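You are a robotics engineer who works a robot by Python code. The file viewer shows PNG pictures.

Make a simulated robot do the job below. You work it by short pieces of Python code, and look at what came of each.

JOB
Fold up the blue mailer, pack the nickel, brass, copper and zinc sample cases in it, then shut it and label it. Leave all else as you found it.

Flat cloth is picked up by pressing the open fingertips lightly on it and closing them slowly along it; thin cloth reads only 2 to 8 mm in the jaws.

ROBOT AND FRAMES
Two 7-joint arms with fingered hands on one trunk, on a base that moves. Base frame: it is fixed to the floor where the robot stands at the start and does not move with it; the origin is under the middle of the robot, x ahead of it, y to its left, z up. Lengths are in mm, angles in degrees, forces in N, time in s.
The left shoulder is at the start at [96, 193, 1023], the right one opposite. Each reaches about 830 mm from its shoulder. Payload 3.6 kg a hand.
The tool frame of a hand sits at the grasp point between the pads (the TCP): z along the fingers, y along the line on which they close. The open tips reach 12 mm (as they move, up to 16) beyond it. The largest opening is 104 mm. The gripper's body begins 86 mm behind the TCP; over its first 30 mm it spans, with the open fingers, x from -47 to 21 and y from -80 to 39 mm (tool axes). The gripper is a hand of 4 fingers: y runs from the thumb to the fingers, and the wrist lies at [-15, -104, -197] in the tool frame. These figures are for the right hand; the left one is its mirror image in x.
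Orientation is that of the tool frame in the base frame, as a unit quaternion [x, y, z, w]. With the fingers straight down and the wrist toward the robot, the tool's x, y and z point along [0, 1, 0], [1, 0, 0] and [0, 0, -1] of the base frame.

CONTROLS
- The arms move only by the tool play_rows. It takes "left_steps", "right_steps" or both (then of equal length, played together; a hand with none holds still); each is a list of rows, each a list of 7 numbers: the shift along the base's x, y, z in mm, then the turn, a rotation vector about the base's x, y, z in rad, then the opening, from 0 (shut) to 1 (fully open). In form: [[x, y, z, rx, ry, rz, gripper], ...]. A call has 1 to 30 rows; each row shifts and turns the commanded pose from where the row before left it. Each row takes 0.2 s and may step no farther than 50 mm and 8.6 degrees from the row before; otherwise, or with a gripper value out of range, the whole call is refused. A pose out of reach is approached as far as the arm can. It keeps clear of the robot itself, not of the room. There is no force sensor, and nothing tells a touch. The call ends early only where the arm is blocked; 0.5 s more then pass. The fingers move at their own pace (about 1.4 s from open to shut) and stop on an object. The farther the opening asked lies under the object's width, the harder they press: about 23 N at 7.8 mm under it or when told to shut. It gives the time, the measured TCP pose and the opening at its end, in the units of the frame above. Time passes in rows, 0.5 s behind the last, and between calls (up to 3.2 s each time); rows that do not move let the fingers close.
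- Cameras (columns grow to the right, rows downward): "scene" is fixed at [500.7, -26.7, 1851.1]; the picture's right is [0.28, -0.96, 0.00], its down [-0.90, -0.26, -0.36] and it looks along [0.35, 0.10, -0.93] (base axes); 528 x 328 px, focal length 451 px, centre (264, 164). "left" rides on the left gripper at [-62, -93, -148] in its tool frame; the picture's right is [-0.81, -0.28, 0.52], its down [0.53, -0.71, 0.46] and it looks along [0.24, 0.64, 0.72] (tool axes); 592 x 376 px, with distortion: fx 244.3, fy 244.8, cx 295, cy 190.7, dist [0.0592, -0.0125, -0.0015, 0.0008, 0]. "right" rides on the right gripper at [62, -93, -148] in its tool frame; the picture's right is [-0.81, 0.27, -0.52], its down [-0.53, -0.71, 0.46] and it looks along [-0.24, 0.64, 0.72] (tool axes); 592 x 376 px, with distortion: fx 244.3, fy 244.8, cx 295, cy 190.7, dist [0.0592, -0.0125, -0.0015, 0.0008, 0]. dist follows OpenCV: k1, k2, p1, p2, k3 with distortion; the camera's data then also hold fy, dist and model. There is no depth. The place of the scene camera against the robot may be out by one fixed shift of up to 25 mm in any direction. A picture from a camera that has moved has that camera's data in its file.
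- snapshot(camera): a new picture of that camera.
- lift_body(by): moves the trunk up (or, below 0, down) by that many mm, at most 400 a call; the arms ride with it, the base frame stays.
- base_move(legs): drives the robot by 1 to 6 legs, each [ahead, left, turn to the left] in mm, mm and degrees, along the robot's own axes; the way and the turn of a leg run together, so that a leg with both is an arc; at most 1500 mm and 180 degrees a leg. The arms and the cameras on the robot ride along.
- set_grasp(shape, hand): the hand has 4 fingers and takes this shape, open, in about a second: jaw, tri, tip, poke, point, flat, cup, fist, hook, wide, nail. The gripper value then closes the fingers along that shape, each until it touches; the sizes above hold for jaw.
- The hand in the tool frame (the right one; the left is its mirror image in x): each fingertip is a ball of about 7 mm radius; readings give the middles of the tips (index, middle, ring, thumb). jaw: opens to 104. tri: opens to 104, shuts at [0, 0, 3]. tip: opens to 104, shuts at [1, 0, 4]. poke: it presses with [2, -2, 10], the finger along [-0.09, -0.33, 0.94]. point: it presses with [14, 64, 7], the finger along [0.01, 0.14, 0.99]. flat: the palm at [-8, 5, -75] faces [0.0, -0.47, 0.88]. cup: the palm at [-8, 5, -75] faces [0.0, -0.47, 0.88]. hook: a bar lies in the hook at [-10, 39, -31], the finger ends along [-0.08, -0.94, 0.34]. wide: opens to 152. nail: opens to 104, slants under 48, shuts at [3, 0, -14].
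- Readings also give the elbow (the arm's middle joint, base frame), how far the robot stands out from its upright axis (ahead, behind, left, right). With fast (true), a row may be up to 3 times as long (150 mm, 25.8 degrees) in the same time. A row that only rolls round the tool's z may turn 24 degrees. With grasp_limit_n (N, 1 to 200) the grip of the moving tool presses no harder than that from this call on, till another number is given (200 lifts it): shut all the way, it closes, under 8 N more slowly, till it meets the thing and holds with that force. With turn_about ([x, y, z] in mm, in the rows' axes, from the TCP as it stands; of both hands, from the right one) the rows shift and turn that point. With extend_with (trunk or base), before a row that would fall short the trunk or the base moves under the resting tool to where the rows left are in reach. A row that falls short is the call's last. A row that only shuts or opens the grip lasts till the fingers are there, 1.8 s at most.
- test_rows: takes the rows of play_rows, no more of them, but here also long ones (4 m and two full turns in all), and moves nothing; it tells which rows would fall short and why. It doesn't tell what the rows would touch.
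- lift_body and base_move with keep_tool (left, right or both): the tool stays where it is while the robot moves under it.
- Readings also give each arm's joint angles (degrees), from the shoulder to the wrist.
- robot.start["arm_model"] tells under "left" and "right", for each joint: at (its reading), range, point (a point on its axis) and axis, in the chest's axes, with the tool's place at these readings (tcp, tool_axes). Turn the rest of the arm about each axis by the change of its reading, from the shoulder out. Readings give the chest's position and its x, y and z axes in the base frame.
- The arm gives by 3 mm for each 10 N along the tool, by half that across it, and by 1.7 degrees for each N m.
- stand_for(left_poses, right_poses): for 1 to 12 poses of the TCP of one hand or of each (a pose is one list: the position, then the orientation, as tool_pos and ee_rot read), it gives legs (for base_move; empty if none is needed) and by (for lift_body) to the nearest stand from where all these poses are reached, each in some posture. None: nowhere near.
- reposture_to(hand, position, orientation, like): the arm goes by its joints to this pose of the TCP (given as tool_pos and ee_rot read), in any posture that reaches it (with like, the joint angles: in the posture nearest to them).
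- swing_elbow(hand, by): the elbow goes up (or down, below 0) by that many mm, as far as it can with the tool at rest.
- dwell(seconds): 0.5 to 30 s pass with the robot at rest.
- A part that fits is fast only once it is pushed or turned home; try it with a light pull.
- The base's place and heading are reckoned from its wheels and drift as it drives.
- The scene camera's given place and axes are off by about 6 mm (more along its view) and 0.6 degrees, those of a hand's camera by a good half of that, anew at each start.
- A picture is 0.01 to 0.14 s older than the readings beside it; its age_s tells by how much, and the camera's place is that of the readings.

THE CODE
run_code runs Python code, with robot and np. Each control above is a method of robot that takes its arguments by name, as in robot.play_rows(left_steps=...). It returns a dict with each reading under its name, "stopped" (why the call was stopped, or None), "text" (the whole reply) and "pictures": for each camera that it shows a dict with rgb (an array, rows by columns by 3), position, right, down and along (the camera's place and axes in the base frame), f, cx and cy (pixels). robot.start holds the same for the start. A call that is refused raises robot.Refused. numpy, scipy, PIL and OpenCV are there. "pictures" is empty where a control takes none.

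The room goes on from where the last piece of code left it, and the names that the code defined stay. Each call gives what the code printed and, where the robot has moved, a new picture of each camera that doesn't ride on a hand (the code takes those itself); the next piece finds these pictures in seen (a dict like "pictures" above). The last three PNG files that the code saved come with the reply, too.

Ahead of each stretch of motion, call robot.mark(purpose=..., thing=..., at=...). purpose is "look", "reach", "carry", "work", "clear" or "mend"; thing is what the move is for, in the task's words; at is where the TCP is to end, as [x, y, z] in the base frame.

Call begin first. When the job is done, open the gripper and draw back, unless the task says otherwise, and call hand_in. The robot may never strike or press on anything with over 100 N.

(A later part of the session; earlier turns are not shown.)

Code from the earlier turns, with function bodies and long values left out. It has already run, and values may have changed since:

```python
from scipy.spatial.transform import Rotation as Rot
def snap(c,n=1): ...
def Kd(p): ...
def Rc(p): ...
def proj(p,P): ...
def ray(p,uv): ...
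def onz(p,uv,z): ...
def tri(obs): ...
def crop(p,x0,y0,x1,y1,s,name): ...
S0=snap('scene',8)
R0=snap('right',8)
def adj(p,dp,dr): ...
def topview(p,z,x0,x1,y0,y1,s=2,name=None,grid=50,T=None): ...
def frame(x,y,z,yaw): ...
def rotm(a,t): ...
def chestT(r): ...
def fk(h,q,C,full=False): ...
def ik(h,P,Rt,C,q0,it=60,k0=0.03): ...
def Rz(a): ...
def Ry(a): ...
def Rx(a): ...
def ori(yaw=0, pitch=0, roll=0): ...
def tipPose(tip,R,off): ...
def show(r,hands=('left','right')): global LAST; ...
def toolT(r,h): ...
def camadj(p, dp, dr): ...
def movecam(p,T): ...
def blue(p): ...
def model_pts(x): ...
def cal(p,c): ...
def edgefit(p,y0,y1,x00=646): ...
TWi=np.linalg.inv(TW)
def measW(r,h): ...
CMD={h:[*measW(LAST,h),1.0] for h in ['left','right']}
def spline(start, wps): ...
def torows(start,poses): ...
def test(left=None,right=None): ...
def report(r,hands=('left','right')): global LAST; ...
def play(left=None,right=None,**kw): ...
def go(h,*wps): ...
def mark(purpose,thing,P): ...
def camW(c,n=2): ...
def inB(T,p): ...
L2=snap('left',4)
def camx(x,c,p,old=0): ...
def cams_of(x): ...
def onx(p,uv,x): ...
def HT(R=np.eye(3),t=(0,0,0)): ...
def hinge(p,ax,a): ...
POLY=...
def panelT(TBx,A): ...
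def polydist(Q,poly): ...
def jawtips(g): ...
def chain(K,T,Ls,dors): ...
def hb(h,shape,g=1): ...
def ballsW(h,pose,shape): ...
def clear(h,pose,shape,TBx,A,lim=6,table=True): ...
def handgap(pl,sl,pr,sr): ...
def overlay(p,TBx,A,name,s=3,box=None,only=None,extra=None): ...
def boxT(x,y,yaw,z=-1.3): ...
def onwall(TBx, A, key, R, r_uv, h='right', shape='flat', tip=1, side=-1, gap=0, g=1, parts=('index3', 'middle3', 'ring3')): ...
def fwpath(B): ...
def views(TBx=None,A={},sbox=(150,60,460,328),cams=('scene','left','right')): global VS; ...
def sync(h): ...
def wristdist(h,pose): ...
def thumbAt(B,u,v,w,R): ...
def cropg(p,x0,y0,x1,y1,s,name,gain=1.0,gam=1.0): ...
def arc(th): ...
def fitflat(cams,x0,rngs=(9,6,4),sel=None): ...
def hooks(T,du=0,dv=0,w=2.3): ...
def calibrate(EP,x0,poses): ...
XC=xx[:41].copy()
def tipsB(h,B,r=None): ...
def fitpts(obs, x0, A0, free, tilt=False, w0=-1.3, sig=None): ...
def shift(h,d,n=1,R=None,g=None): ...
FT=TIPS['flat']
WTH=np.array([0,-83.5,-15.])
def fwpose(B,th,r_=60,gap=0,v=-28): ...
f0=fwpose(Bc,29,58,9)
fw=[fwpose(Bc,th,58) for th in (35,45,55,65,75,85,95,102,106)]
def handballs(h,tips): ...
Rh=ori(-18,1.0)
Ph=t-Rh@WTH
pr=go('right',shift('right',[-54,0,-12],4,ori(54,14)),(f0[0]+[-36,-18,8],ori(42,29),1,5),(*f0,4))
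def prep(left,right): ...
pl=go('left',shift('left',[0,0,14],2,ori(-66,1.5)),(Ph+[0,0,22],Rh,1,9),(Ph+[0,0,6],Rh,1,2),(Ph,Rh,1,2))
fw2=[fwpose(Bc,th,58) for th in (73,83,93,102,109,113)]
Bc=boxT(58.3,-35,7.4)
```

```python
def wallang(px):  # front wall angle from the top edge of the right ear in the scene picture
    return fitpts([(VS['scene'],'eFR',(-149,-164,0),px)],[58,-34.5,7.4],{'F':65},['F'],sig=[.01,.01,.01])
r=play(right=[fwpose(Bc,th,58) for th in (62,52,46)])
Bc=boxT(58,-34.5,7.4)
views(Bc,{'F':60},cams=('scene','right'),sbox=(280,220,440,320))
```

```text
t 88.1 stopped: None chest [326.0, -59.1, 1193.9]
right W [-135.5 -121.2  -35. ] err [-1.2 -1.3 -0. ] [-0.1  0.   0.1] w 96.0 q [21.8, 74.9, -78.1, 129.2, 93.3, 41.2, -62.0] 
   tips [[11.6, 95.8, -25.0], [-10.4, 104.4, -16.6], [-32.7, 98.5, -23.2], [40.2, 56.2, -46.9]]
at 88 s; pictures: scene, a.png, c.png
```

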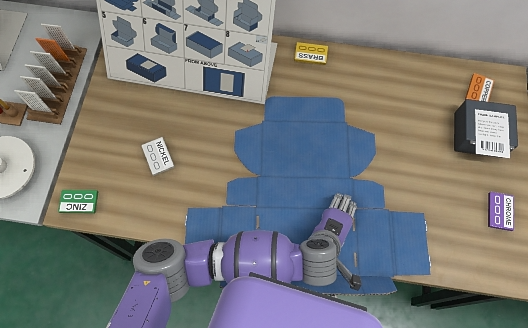

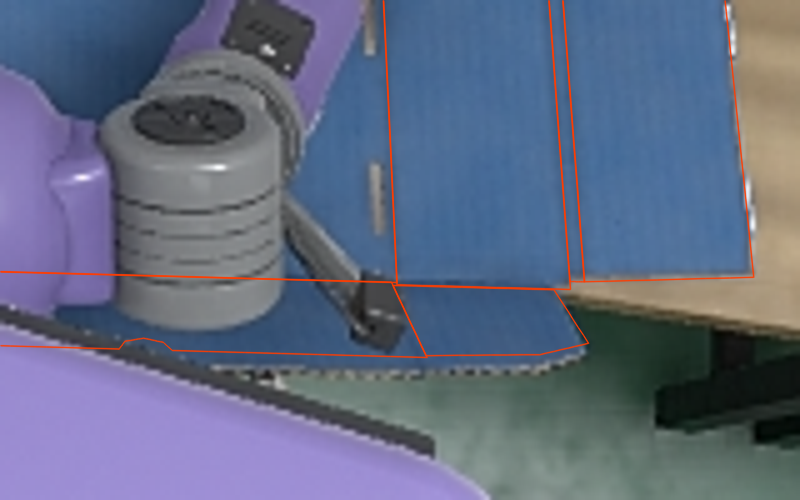

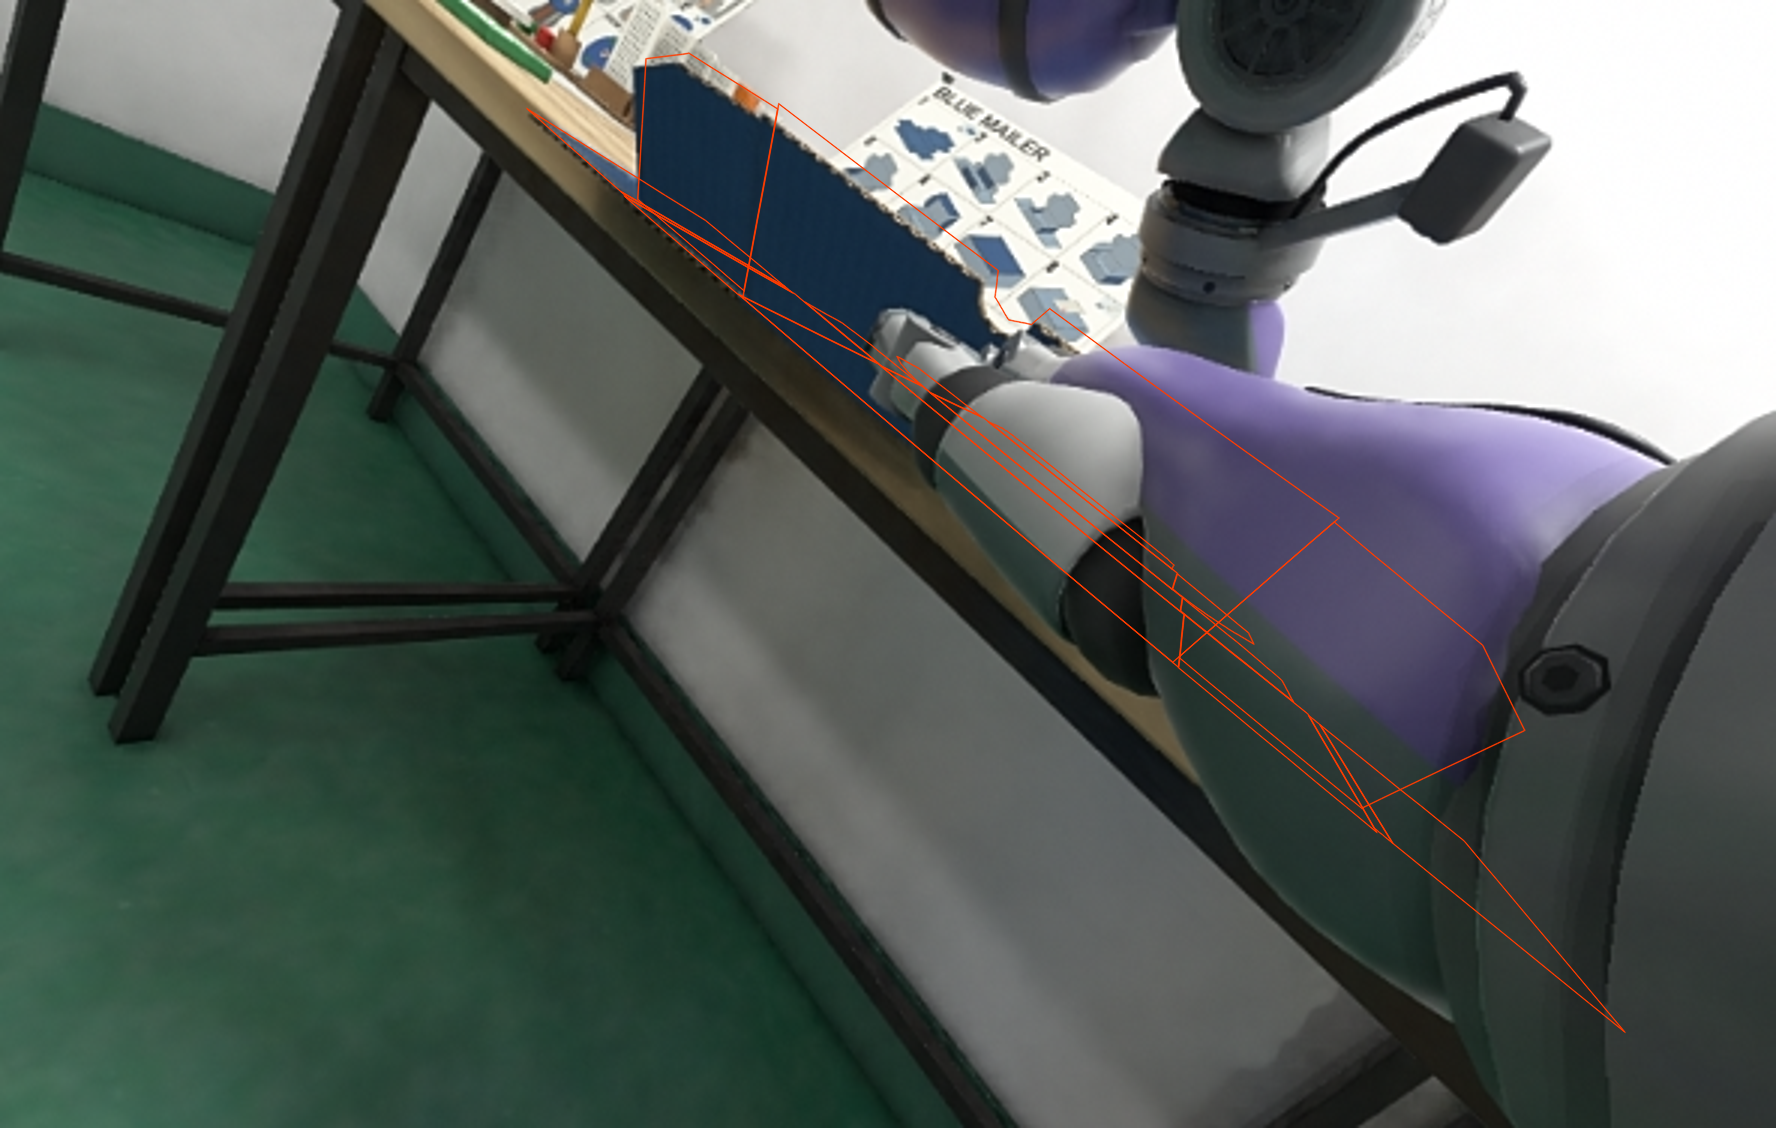

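```python
_,A=fitpts([(VS['scene'],'eFR',(-149,-164,0),np.array([540,370])/5+[280,220]),(VS['right'],'F',(-154.7,11,0),np.array([980,279])/3),(VS['right'],'F',(-154.7,-11,0),np.array([1037,320])/3),(VS['right'],'eFL',(-149,164,0),np.array([681,63])/3)],[58,-34.5,7.4],{'F':55},['F'],sig=[1,1,.1])
t=tipsB('right',Bc); T=panelT(np.eye(4),A)['F']; print((t-T[:3,3])@T[:3,:3])
print(tipsB('left',Bc))
```

```text
pose [59.53, -35.1, 7.38] {'F': 53.1} res [-0.4, -0.0, 1.5, 0.2, -0.1, -0.4, -2.1, -1.6]
[[-148.1  -16.   -34.5]
 [-133.1  -29.3  -19.5]
 [-133.   -52.8  -14.8]
 [-179.6  -13.6  -77.7]]
[[  86.5 -105.4    7.8]
 [  94.8  -91.9    6.9]
 [ 102.2  -75.5   10.7]
 [ -59.8  -30.     6. ]]
at 88 s; pictures: none, as the robot has not moved
```

```python
Bc=boxT(58.6,-34.8,7.4)
Rh=ori(-18,2.2); t=inB(Bc,[22,-32,0]); t[2]=1.5; Ph=t-Rh@WTH
pl=go('left',shift('left',[8,0,12],2),(Ph+[-4,0,14],Rh,1,4),(Ph,Rh,1,3))
def fwpose(B,th,r_=58,gap=0,v=-28):
    yaw=np.interp(th,[20,120,170],[36,40,38]); pit=np.interp(th,[20,70,120,170],[32,28,20,12]); R=ori(yaw,pit)
    return (onwall(B,{'F':th},'F',R,(-77.5-r_,v),gap=gap),R,1.0)
ths=(56,68,80,92,104,116,128,140,151,161,169)
fw=[fwpose(Bc,th,np.interp(th,[100,170],[57,54])) for th in ths]
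for th,f in zip(ths,fw): print(th,clear('right',f,'flat',Bc,{'F':th}),wristdist('right',f),handgap(pl[-1],'wide',f,'flat'),clear('left',(Ph+[0,0,5],Rh,1),'wide',Bc,{'F':th},lim=12).get('F'))
test(left=pl,right=fw)
```

```text
56 {'F': (0.0, 'ring3', 'out')} 300 (114.7, 'cam', 'ring3') None
68 {'F': (0.0, 'ring3', 'out')} 291 (103.1, 'cam', 'ring3') None
80 {'F': (0.0, 'ring3', 'out')} 280 (91.9, 'cam', 'ring3') None
92 {'F': (0.0, 'ring3', 'out')} 272 (81.9, 'cam', 'ring3') None
104 {'F': (-0.0, 'ring3', 'out')} 268 (73.1, 'cam', 'ring2') None
116 {'F': (0.0, 'ring3', 'out')} 268 (66.8, 'cam', 'ring2') None
128 {'F': (0.0, 'ring3', 'out')} 270 (63.3, 'cam', 'ring2') None
140 {'F': (-0.0, 'ring3', 'out')} 274 (59.6, 'th3', 'middle3') None
151 {'F': (-0.0, 'middle3', 'out')} 278 (49.0, 'th3', 'middle3') None
161 {'F': (0.0, 'middle3', 'out')} 282 (40.9, 'th3', 'middle3') None
169 {'F': (0.0, 'middle3', 'out')} 285 (35.8, 'th3', 'middle3') None
every row is in reach
left fingertips at the last pose, as now bent (base frame): [[906.0, -122.0, 809.0], [910.0, -106.0, 809.0], [913.0, -89.0, 812.0], [744.0, -88.0, 804.0]]
right fingertips at the last pose, as now bent (base frame): [[673.0, -91.0, 824.0], [695.0, -99.0, 817.0], [707.0, -121.0, 823.0], [622.0, -103.0, 837.0]]
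at 88 s; pictures: scene
```

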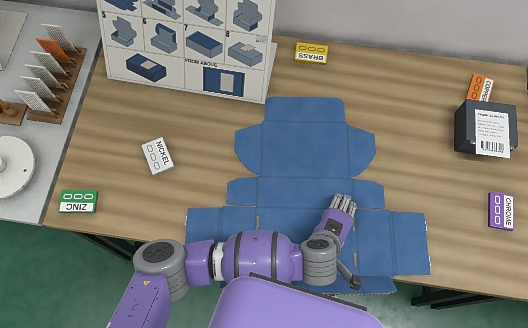

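```python
mark('work','front wall of the blue mailer',fw[-1][0])
r=play(left=pl)
r=play(right=fw[:8])
xb2=fitflat([camW('scene',1)],[57,-33.7,7.5],rngs=(14,7,4),sel=lambda P:P[:,0]>-40)
views(Bc,{'F':137},cams=('left',))
```

```text
t 90.3 stopped: None chest [326.1, -59.3, 1194.2]
left W [166.  -87.5  -7. ] err [1.5 2.2 3.3] [0.4 0.7 0.2] w 151.6 q [79.6, 6.1, -76.9, 81.2, 20.6, -68.7, 57.6] 
   tips [[-5.6, 81.6, -14.3], [11.5, 82.5, -13.3], [28.2, 83.0, -17.2], [-0.8, -84.9, -15.6]]
t 92.3 stopped: None chest [325.8, -59.3, 1194.1]
right W [ -59.9 -119.3   -4.9] err [-1.   0.6  1.5] [ 0.4 -1.   0.3] w 96.0 q [42.3, 76.9, -74.4, 137.0, 153.6, 29.5, -104.1] 
   tips [[11.6, 95.8, -25.0], [-9.6, 104.3, -17.4], [-33.6, 100.2, -28.4], [40.2, 56.2, -46.9]]
fit [65.93, -33.17, 7.44] 127 0.2
at 92 s; pictures: scene, b.png
```

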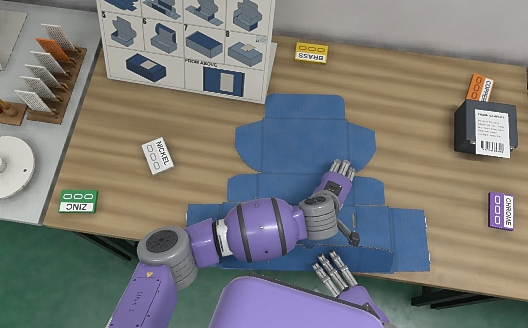

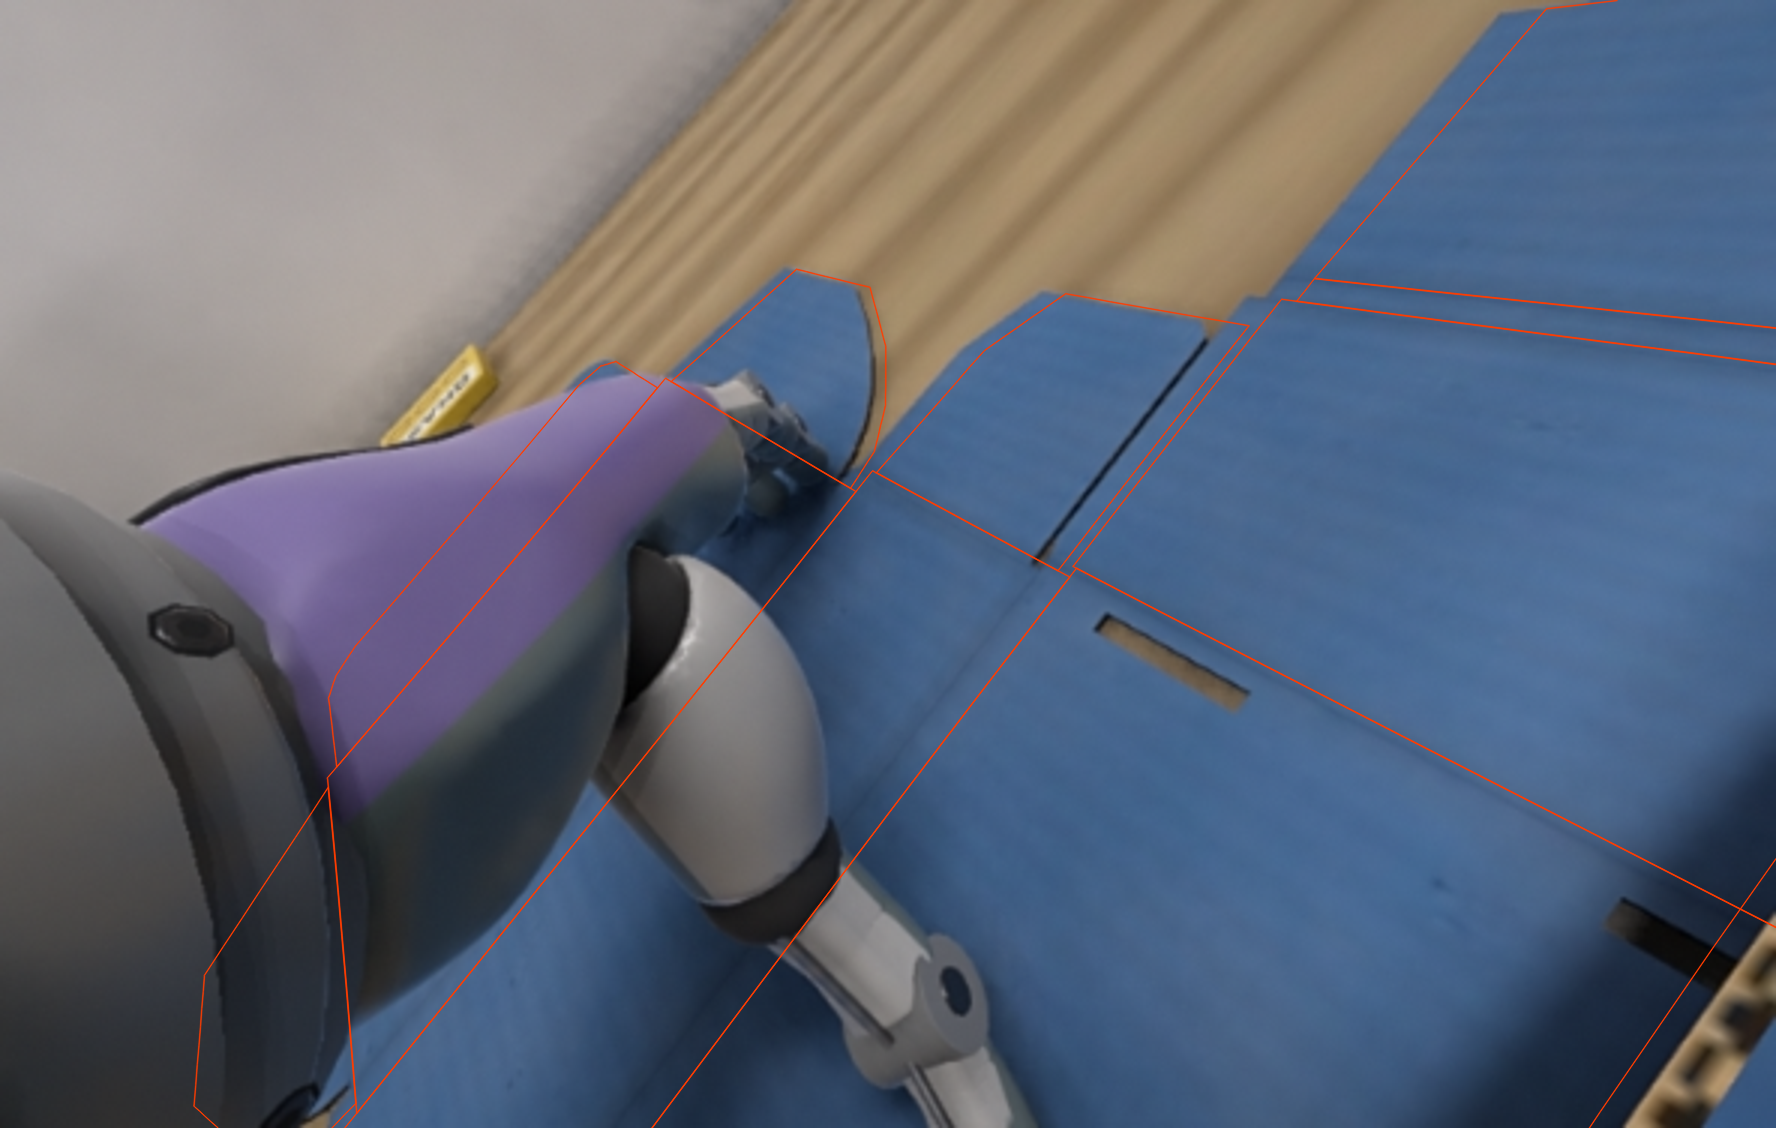

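```python
Bc=boxT(67.6,-33.8,7.4)
T=panelT(np.eye(4),{'F':126})['F']; print((tipsB('right',Bc)-T[:3,3])@T[:3,:3])
fw=[fwpose(Bc,th,r_) for th,r_ in ((136,51),(146,51),(156,51),(165,51),(173,51),(179,51))]
r=play(left=go('left',shift('left',[9,1,1],4)),right=fw)
xb2=fitflat([camW('scene',1)],[66,-33.2,7.5],rngs=(14,7,4),sel=lambda P:P[:,0]>-40)
print(tipsB('right',Bc))
views(Bc,{'F':175},cams=('scene','right'))
```

```text
[[-120.1  -13.9  -25.4]
 [-128.3  -26.3   -6.5]
 [-139.7  -50.5   -6.7]
 [ -96.   -13.2  -73.2]]
t 94.0 stopped: None chest [323.6, -60.5, 1193.7]
left W [172.3 -87.1  -7.5] err [-1.2  1.5  1.8] [0.4 0.8 0. ] w 151.7 q [80.3, 5.6, -76.4, 78.8, 21.7, -67.4, 56.1] 
   tips [[-5.9, 83.5, -14.6], [11.5, 82.5, -13.3], [28.2, 83.0, -17.2], [-0.9, -84.9, -14.8]]
right W [ -39.7 -116.9  -22.4] err [-0.   0.8  9. ] [ 1.4 -3.3  0.4] w 96.0 q [64.2, 72.5, -95.4, 133.4, 156.5, 34.0, -101.5] 
   tips [[11.6, 95.8, -25.0], [-11.2, 111.3, -30.0], [-33.1, 104.6, -33.2], [40.2, 56.2, -46.9]]
fit [80.18, -29.43, 6.77] 127 0.17
[[ -50.1  -13.8   28.4]
 [ -26.8  -26.2   37.8]
 [ -21.8  -48.7   39.4]
 [-102.6  -11.8   38.4]]
at 94 s; pictures: scene, a.png, c.png
```

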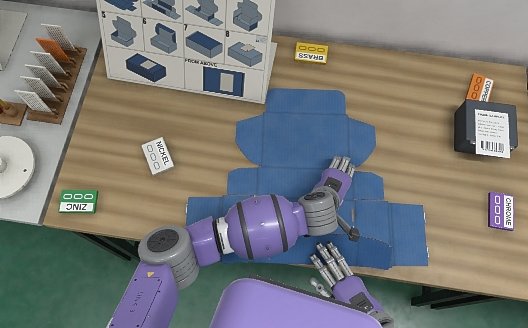

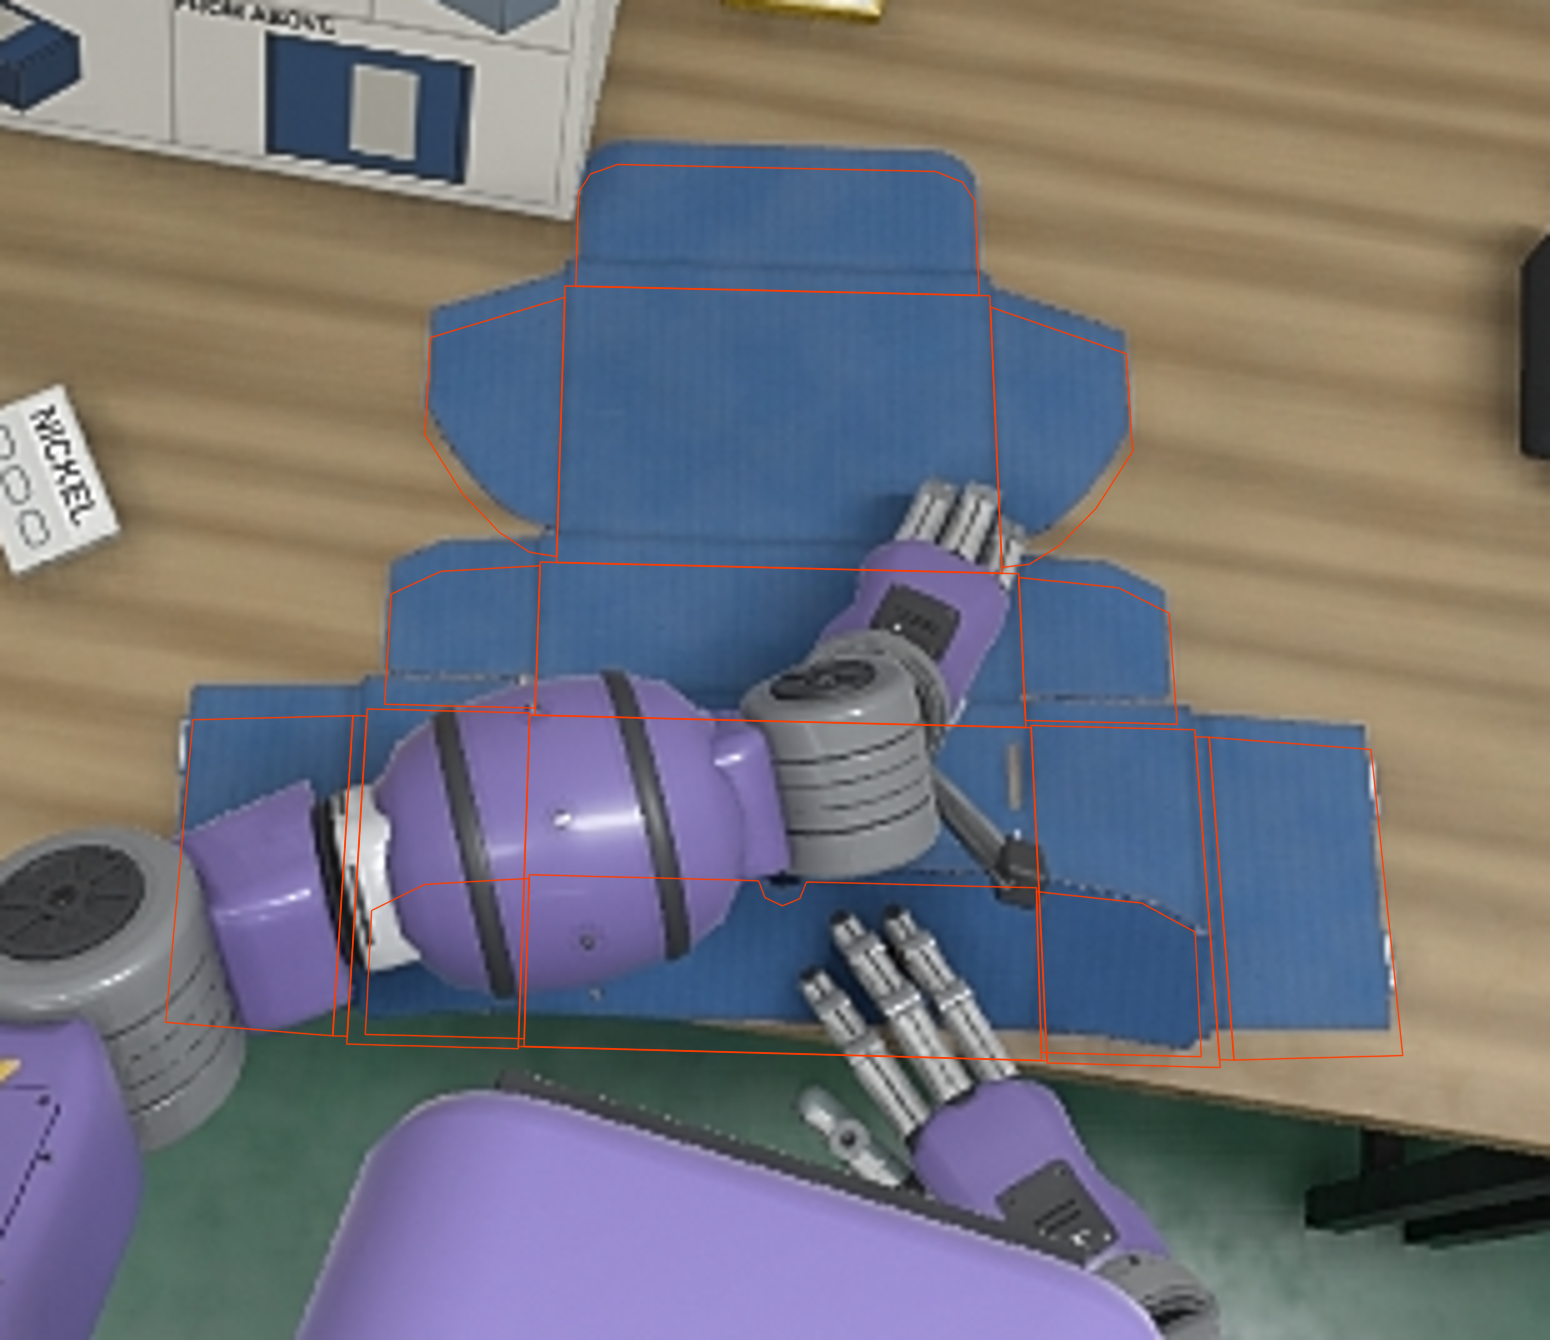

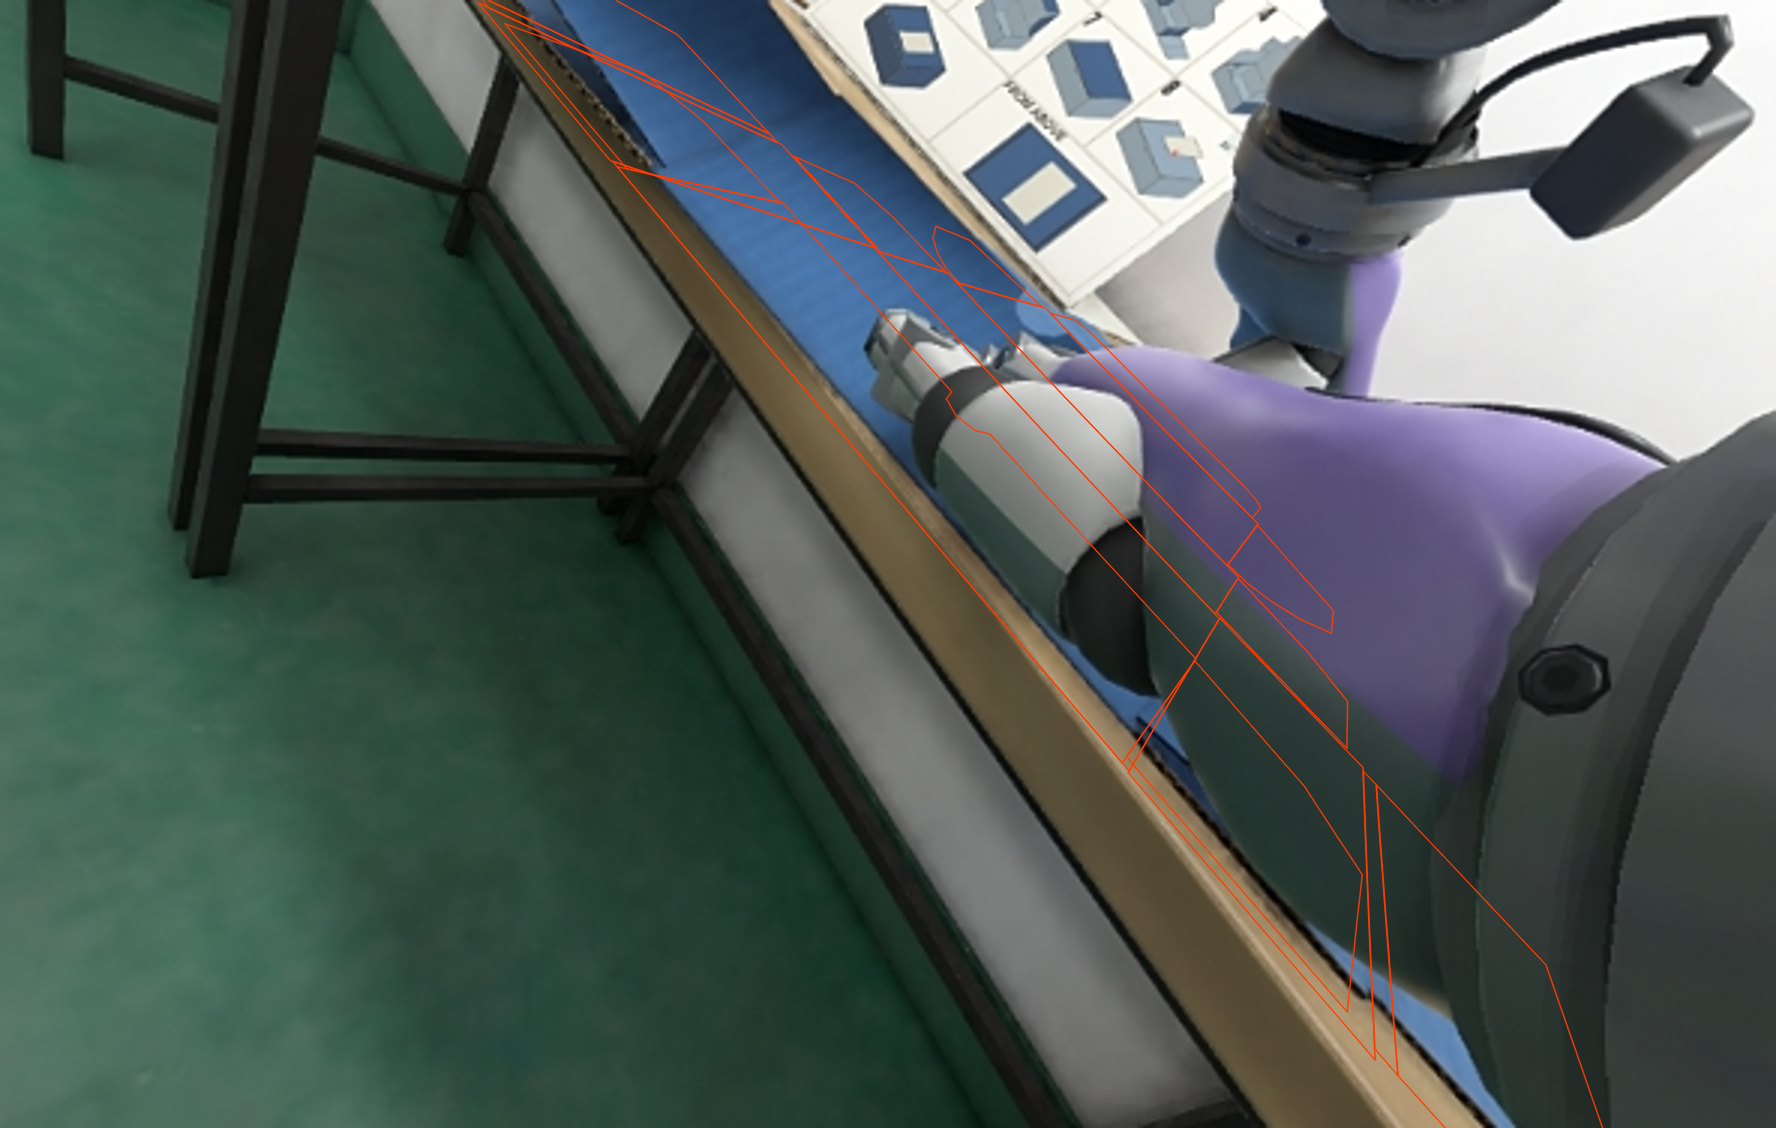

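```python
Bc=boxT(81.8,-30,6.75)
Sz=camW('scene',6); Lz=camW('left',2)
overlay(Sz,Bc,{'F':140},'a.png',s=10,box=(280,210,440,300)); overlay(Lz,Bc,{'F':140},'b.png')
mark('clear','front wall of the blue mailer',fwpose(Bc,58)[0])
r=play(right=[fwpose(Bc,th,r_) for th,r_ in ((158,48),(143,50),(128,52),(110,54),(92,56),(76,57),(64,57),(58,57))])
xb2=fitflat([camW('scene',1)],[80,-29.4,6.8],rngs=(14,7,4),sel=lambda P:P[:,0]>-40)
VS={c:camW(c) for c in ('scene','left','right')}; overlay(VS['right'],Bc,{'F':70},'c.png')
```

```text
t 96.2 stopped: None chest [325.5, -59.2, 1193.8]
right W [-102.9 -114.8  -26.1] err [ 1.  -0.9 -0.5] [-0.1 -0.1  0. ] w 96.0 q [42.7, 75.0, -93.9, 131.2, 103.7, 40.9, -66.4] 
   tips [[11.6, 95.8, -25.0], [-10.3, 105.8, -18.1], [-32.9, 98.6, -24.4], [40.2, 56.2, -46.9]]
fit [80.28, -29.41, 6.77] 126 0.17
at 96 s; pictures: scene, a.png, b.png, c.png
```

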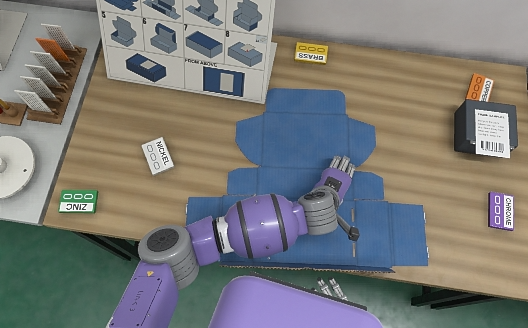

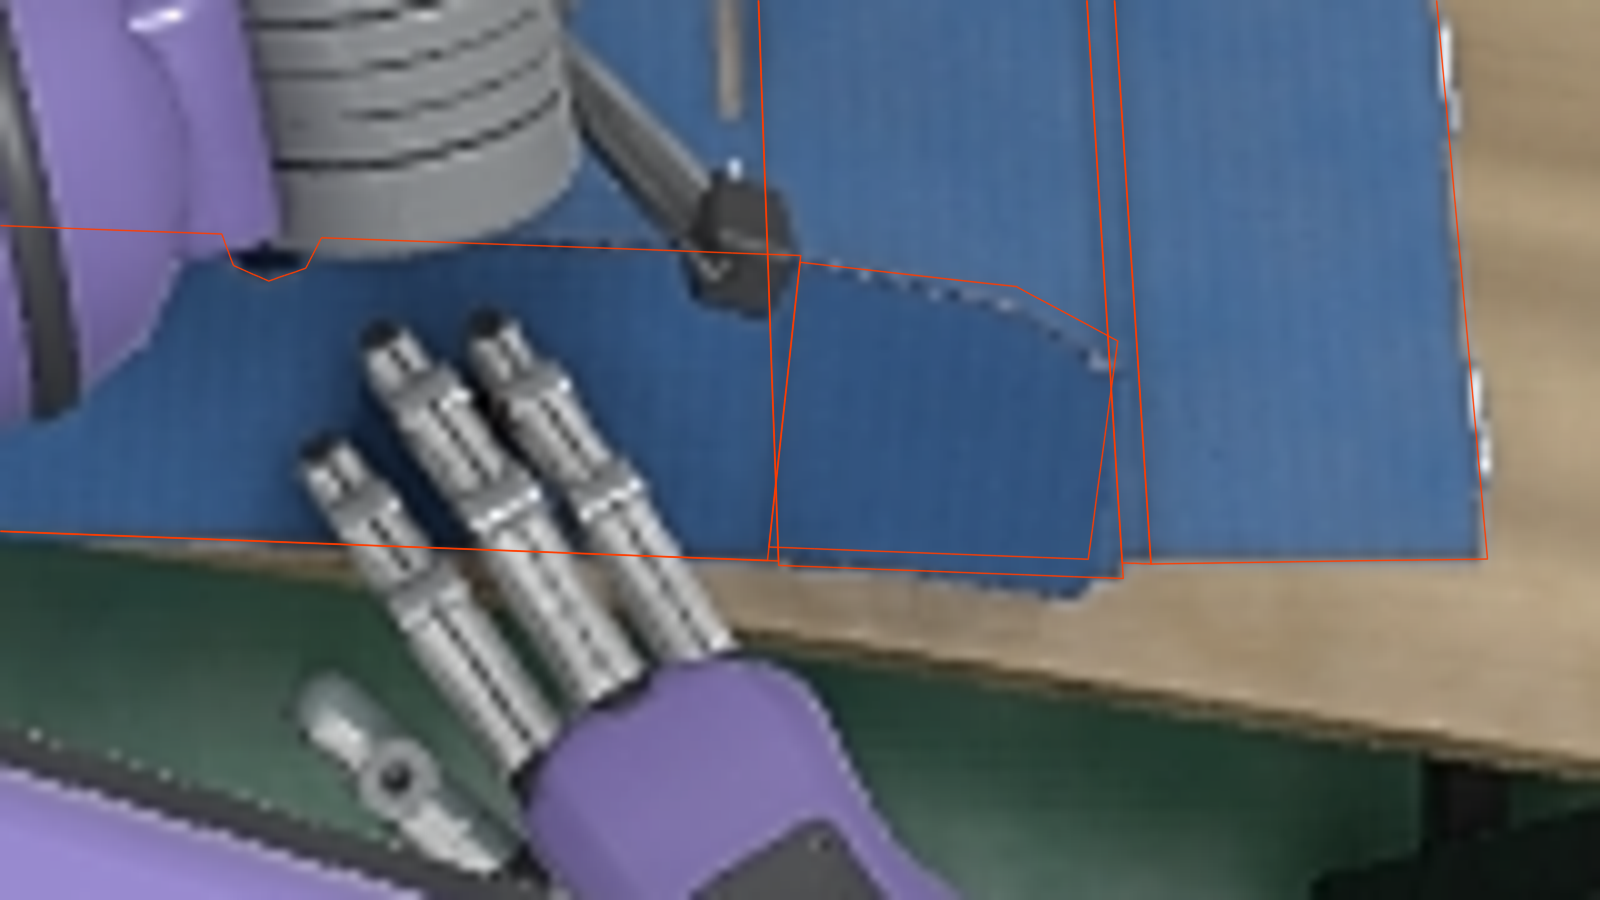

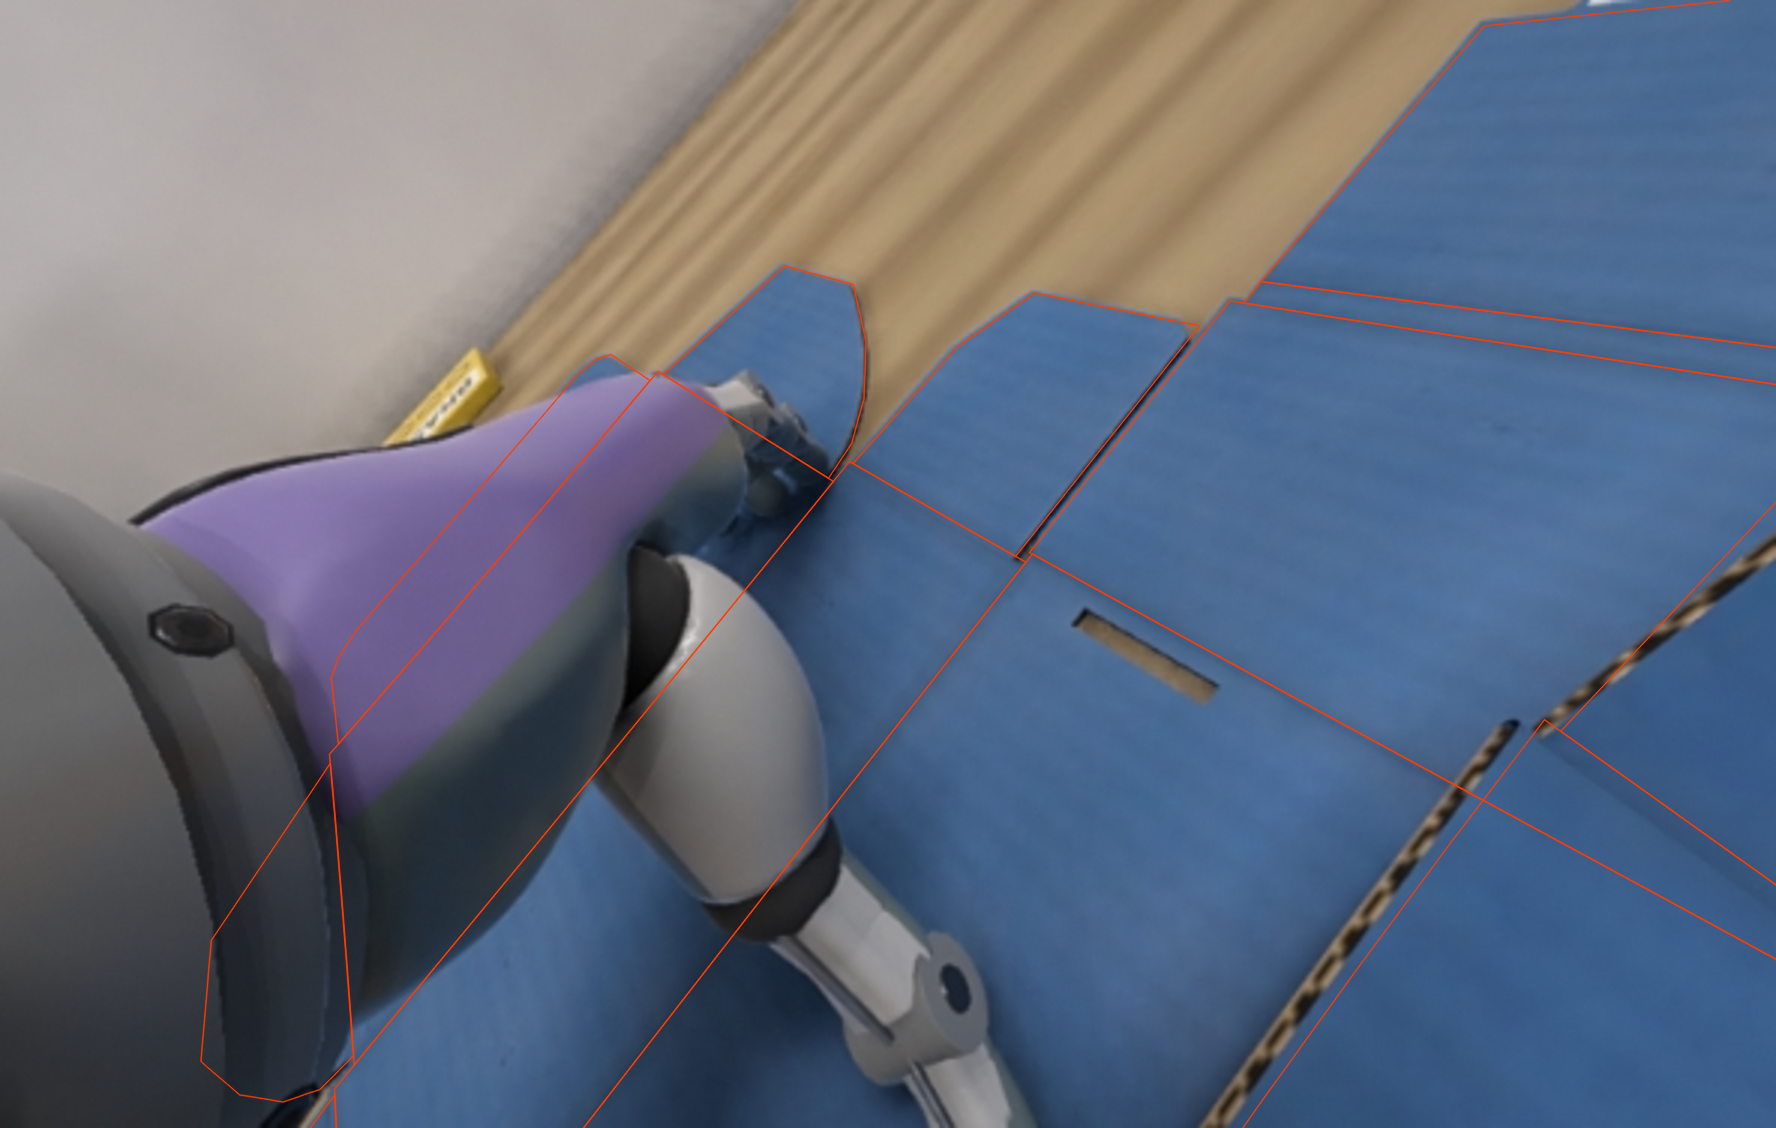

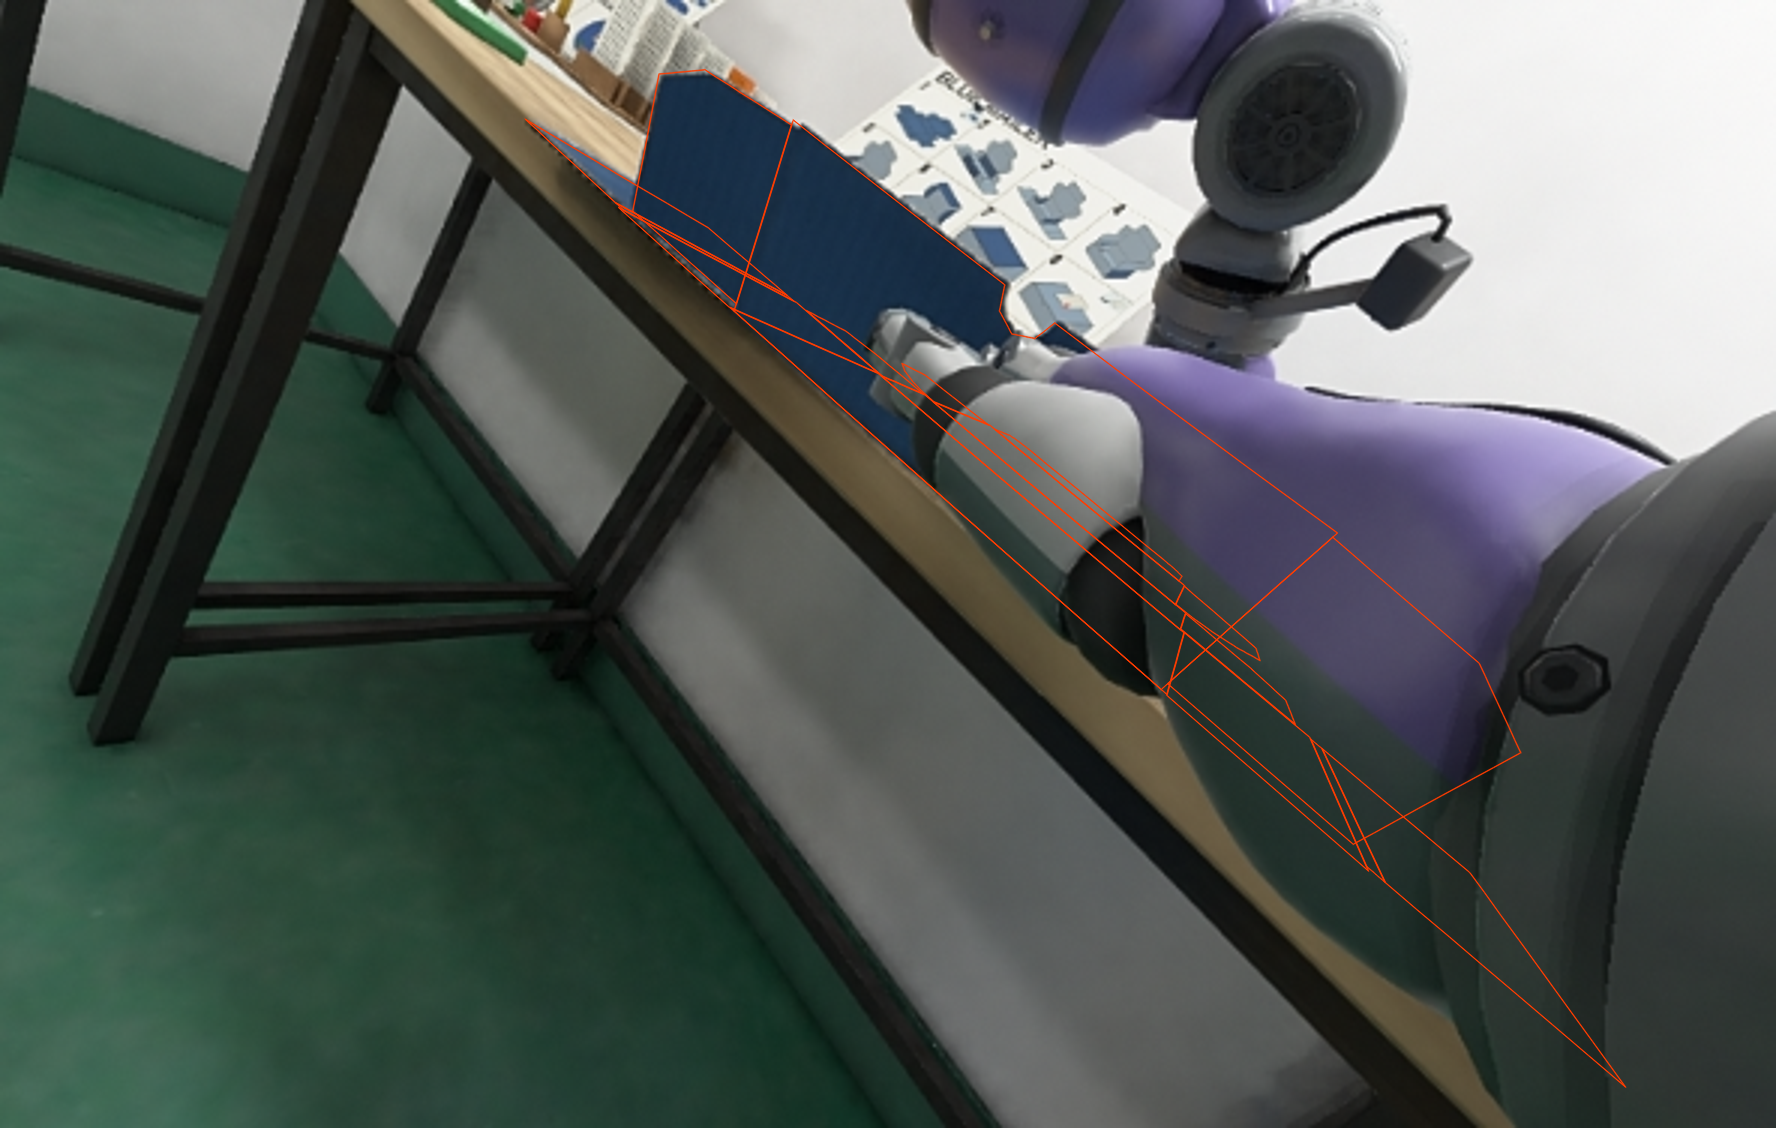

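```python
SW0=movecam(cal(S0,'scene'),TWi); LW2=movecam(cal(L2,'left'),TWi); RW0=movecam(camx(XC,'right',R0,1),TWi)
LAB=[]
for s_,l_ in [((1427,325),(405,350)),((1524,335),(417,290)),((1530,474),(546,177)),((1427,462),(547,232))]:
    X,e=tri([(SW0,np.array(s_)/3),(LW2,np.array(l_)/3)]); LAB.append(X); print(X,np.round(e,1))
print('disp top',[tri([(SW0,np.array(s_)/3),(LW2,np.array(l_)/3)])[0] for s_,l_ in [((1398,298),(375,400)),((1399,418),(505,268))]])
# quasi-static pull
pts=[];
for k,P in POLY.items():
    P=np.array(P,float); g=np.stack(np.meshgrid(np.arange(P[:,0].min()+4,P[:,0].max(),8),np.arange(P[:,1].min()+4,P[:,1].max(),8)),-1).reshape(-1,2)
    g=g[polydist(g,P)==0]
    if k in('F','eFL','eFR'): g=np.c_[np.full(len(g),-70.),np.clip(g[:,1],-115,115)]
    pts.append(g)
pts=np.concatenate(pts); print(len(pts)*64,pts.mean(0))
from scipy.optimize import minimize_scalar
def pull(x,c,d,n=20):
    x=np.array(x,float); d=np.array(d,float)/n
    for i in range(n):
        R=Rz(x[2])[:2,:2]; rr=(pts-c)@R.T
        om=minimize_scalar(lambda w:np.linalg.norm(d+w*np.c_[-rr[:,1],rr[:,0]],axis=1).sum(),bounds=(-.1,.1),method='bounded',options={'xatol':1e-7}).x
        cw=x[:2]+R@c+d; x[2]+=np.degrees(om); x[:2]=cw-Rz(x[2])[:2,:2]@c
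    return x
for c,d in [((-78,-98),(-58,0)),((-78,-98),(-58,8)),((-78,-90),(-56,8))]: print(c,d,pull([81.8,-30,6.75],np.array(c,float),d))
```

```text
[ 418.4 -391.4   74.8] [1.3 1.3]
[ 419.4 -466.4   76.4] [2. 2.]
[ 305.4 -469.1   71. ] [0.9 0.9]
[ 306.  -392.5   68.7] [2.3 2.3]
disp top [array([ 442.5, -369.7,   72. ]), array([ 332.2, -368.2,   76.8])]
203776 [83.9  0.2]
(-78, -98) (-58, 0) [ 36.3 -38.8  -0.2]
(-78, -98) (-58, 8) [ 38.2 -32.4  -1.4]
(-78, -90) (-56, 8) [ 38.4 -31.8  -0.9]
at 96 s; pictures: none, as the robot has not moved
```

```python
Bc=boxT(81.8,-30,6.75); A={'F':70}
def lthumb(P,R): return (np.array(P,float)-R@WTH,R,1.0)
Rl=ori(-14,3); c0=inB(Bc,[-66,-92,0]); c0[2]=10.5; c1=c0+[-55-6,6,0]
pl=go('left',shift('left',[-3,-2,12],2,ori(-17,2.6)),(*lthumb(c0+[14,3,3],Rl),5),(*lthumb(c0+[-6,0,0],Rl),3),(*lthumb(c1,ori(-18,3)),8))
Rr=ori(72,18); Pr=tipPose((238,-240,38),Rr,FT[1])
pr=go('right',(np.array([-165,-200,-15.]),ori(42,24),1,4),(np.array([-130,-345,30.]),ori(52,16),1,5),(np.array([60,-385,25.]),ori(64,16),1,5),(Pr,Rr,1,5))
B1=boxT(39,-33,-0.6)
def obst(h,pose,shape):
    C,rad,nm=ballsW(h,pose,shape); out={}
    for k,(lo,hi) in {'disp':((332,-492,-3),(446,-367,77)),'label':((303,-470,66),(420,-390,78)),'chrome':((155,-515,-3),(248,-450,14)),'nickel':((140,305,-3),(245,405,14)),'zinc':((-5,495,-3),(75,600,14)),'sign':((396,108,-3),(600,540,330))}.items():
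        d=np.linalg.norm(np.maximum(np.maximum(np.array(lo)-C,C-np.array(hi)),0),axis=1)-rad; j=np.argmin(d)
        if d[j]<20: out[k]=(round(float(d[j])),str(nm[j]))
    return out
for k,p in enumerate(pr): print(k,clear('right',p,'flat',Bc if k<9 else B1,A,lim=15),obst('right',p,'flat'),wristdist('right',p),handgap(pl[min(k,len(pl)-1)],'wide',p,'flat')[0])
print([clear('left',p,'wide',Bc,A,lim=2) for p in pl[2:10]])
test(left=pl,right=pr)
```

```text
0 {} {} 299 117.3
1 {} {} 298 132.0
2 {} {} 300 141.2
3 {} {} 305 139.6
4 {} {} 312 128.0
5 {} {} 322 115.5
6 {} {} 337 106.8
7 {} {} 355 104.5
8 {} {} 374 104.3
9 {} {} 394 102.4
10 {} {} 421 103.4
11 {} {} 454 115.6
12 {} {} 488 120.0
13 {} {} 517 113.9
14 {} {} 541 107.7
15 {} {} 565 98.9
16 {} {} 587 95.4
17 {} {} 604 97.5
18 {} {} 614 98.5
[{}, {}, {}, {}, {}, {}, {}, {'F': (-0.3, 'th3', 'in')}]
right hand would fall short: row 19 (row 19: the arm is stretched; short by 15.0 mm and 1.0 degrees; the last pose is in reach with the trunk moved by -150.0 mm; with extend_with the robot looks for a place from which the rows are in reach)
left fingertips at the last pose, as now bent (base frame): [[797.0, -197.0, 820.0], [801.0, -181.0, 819.0], [803.0, -164.0, 823.0], [634.0, -163.0, 814.0]]
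right fingertips at the last pose, as now bent (base frame): [[895.0, -251.0, 844.0], [919.0, -244.0, 841.0], [940.0, -257.0, 843.0], [860.0, -290.0, 852.0]]
at 96 s; pictures: scene
```

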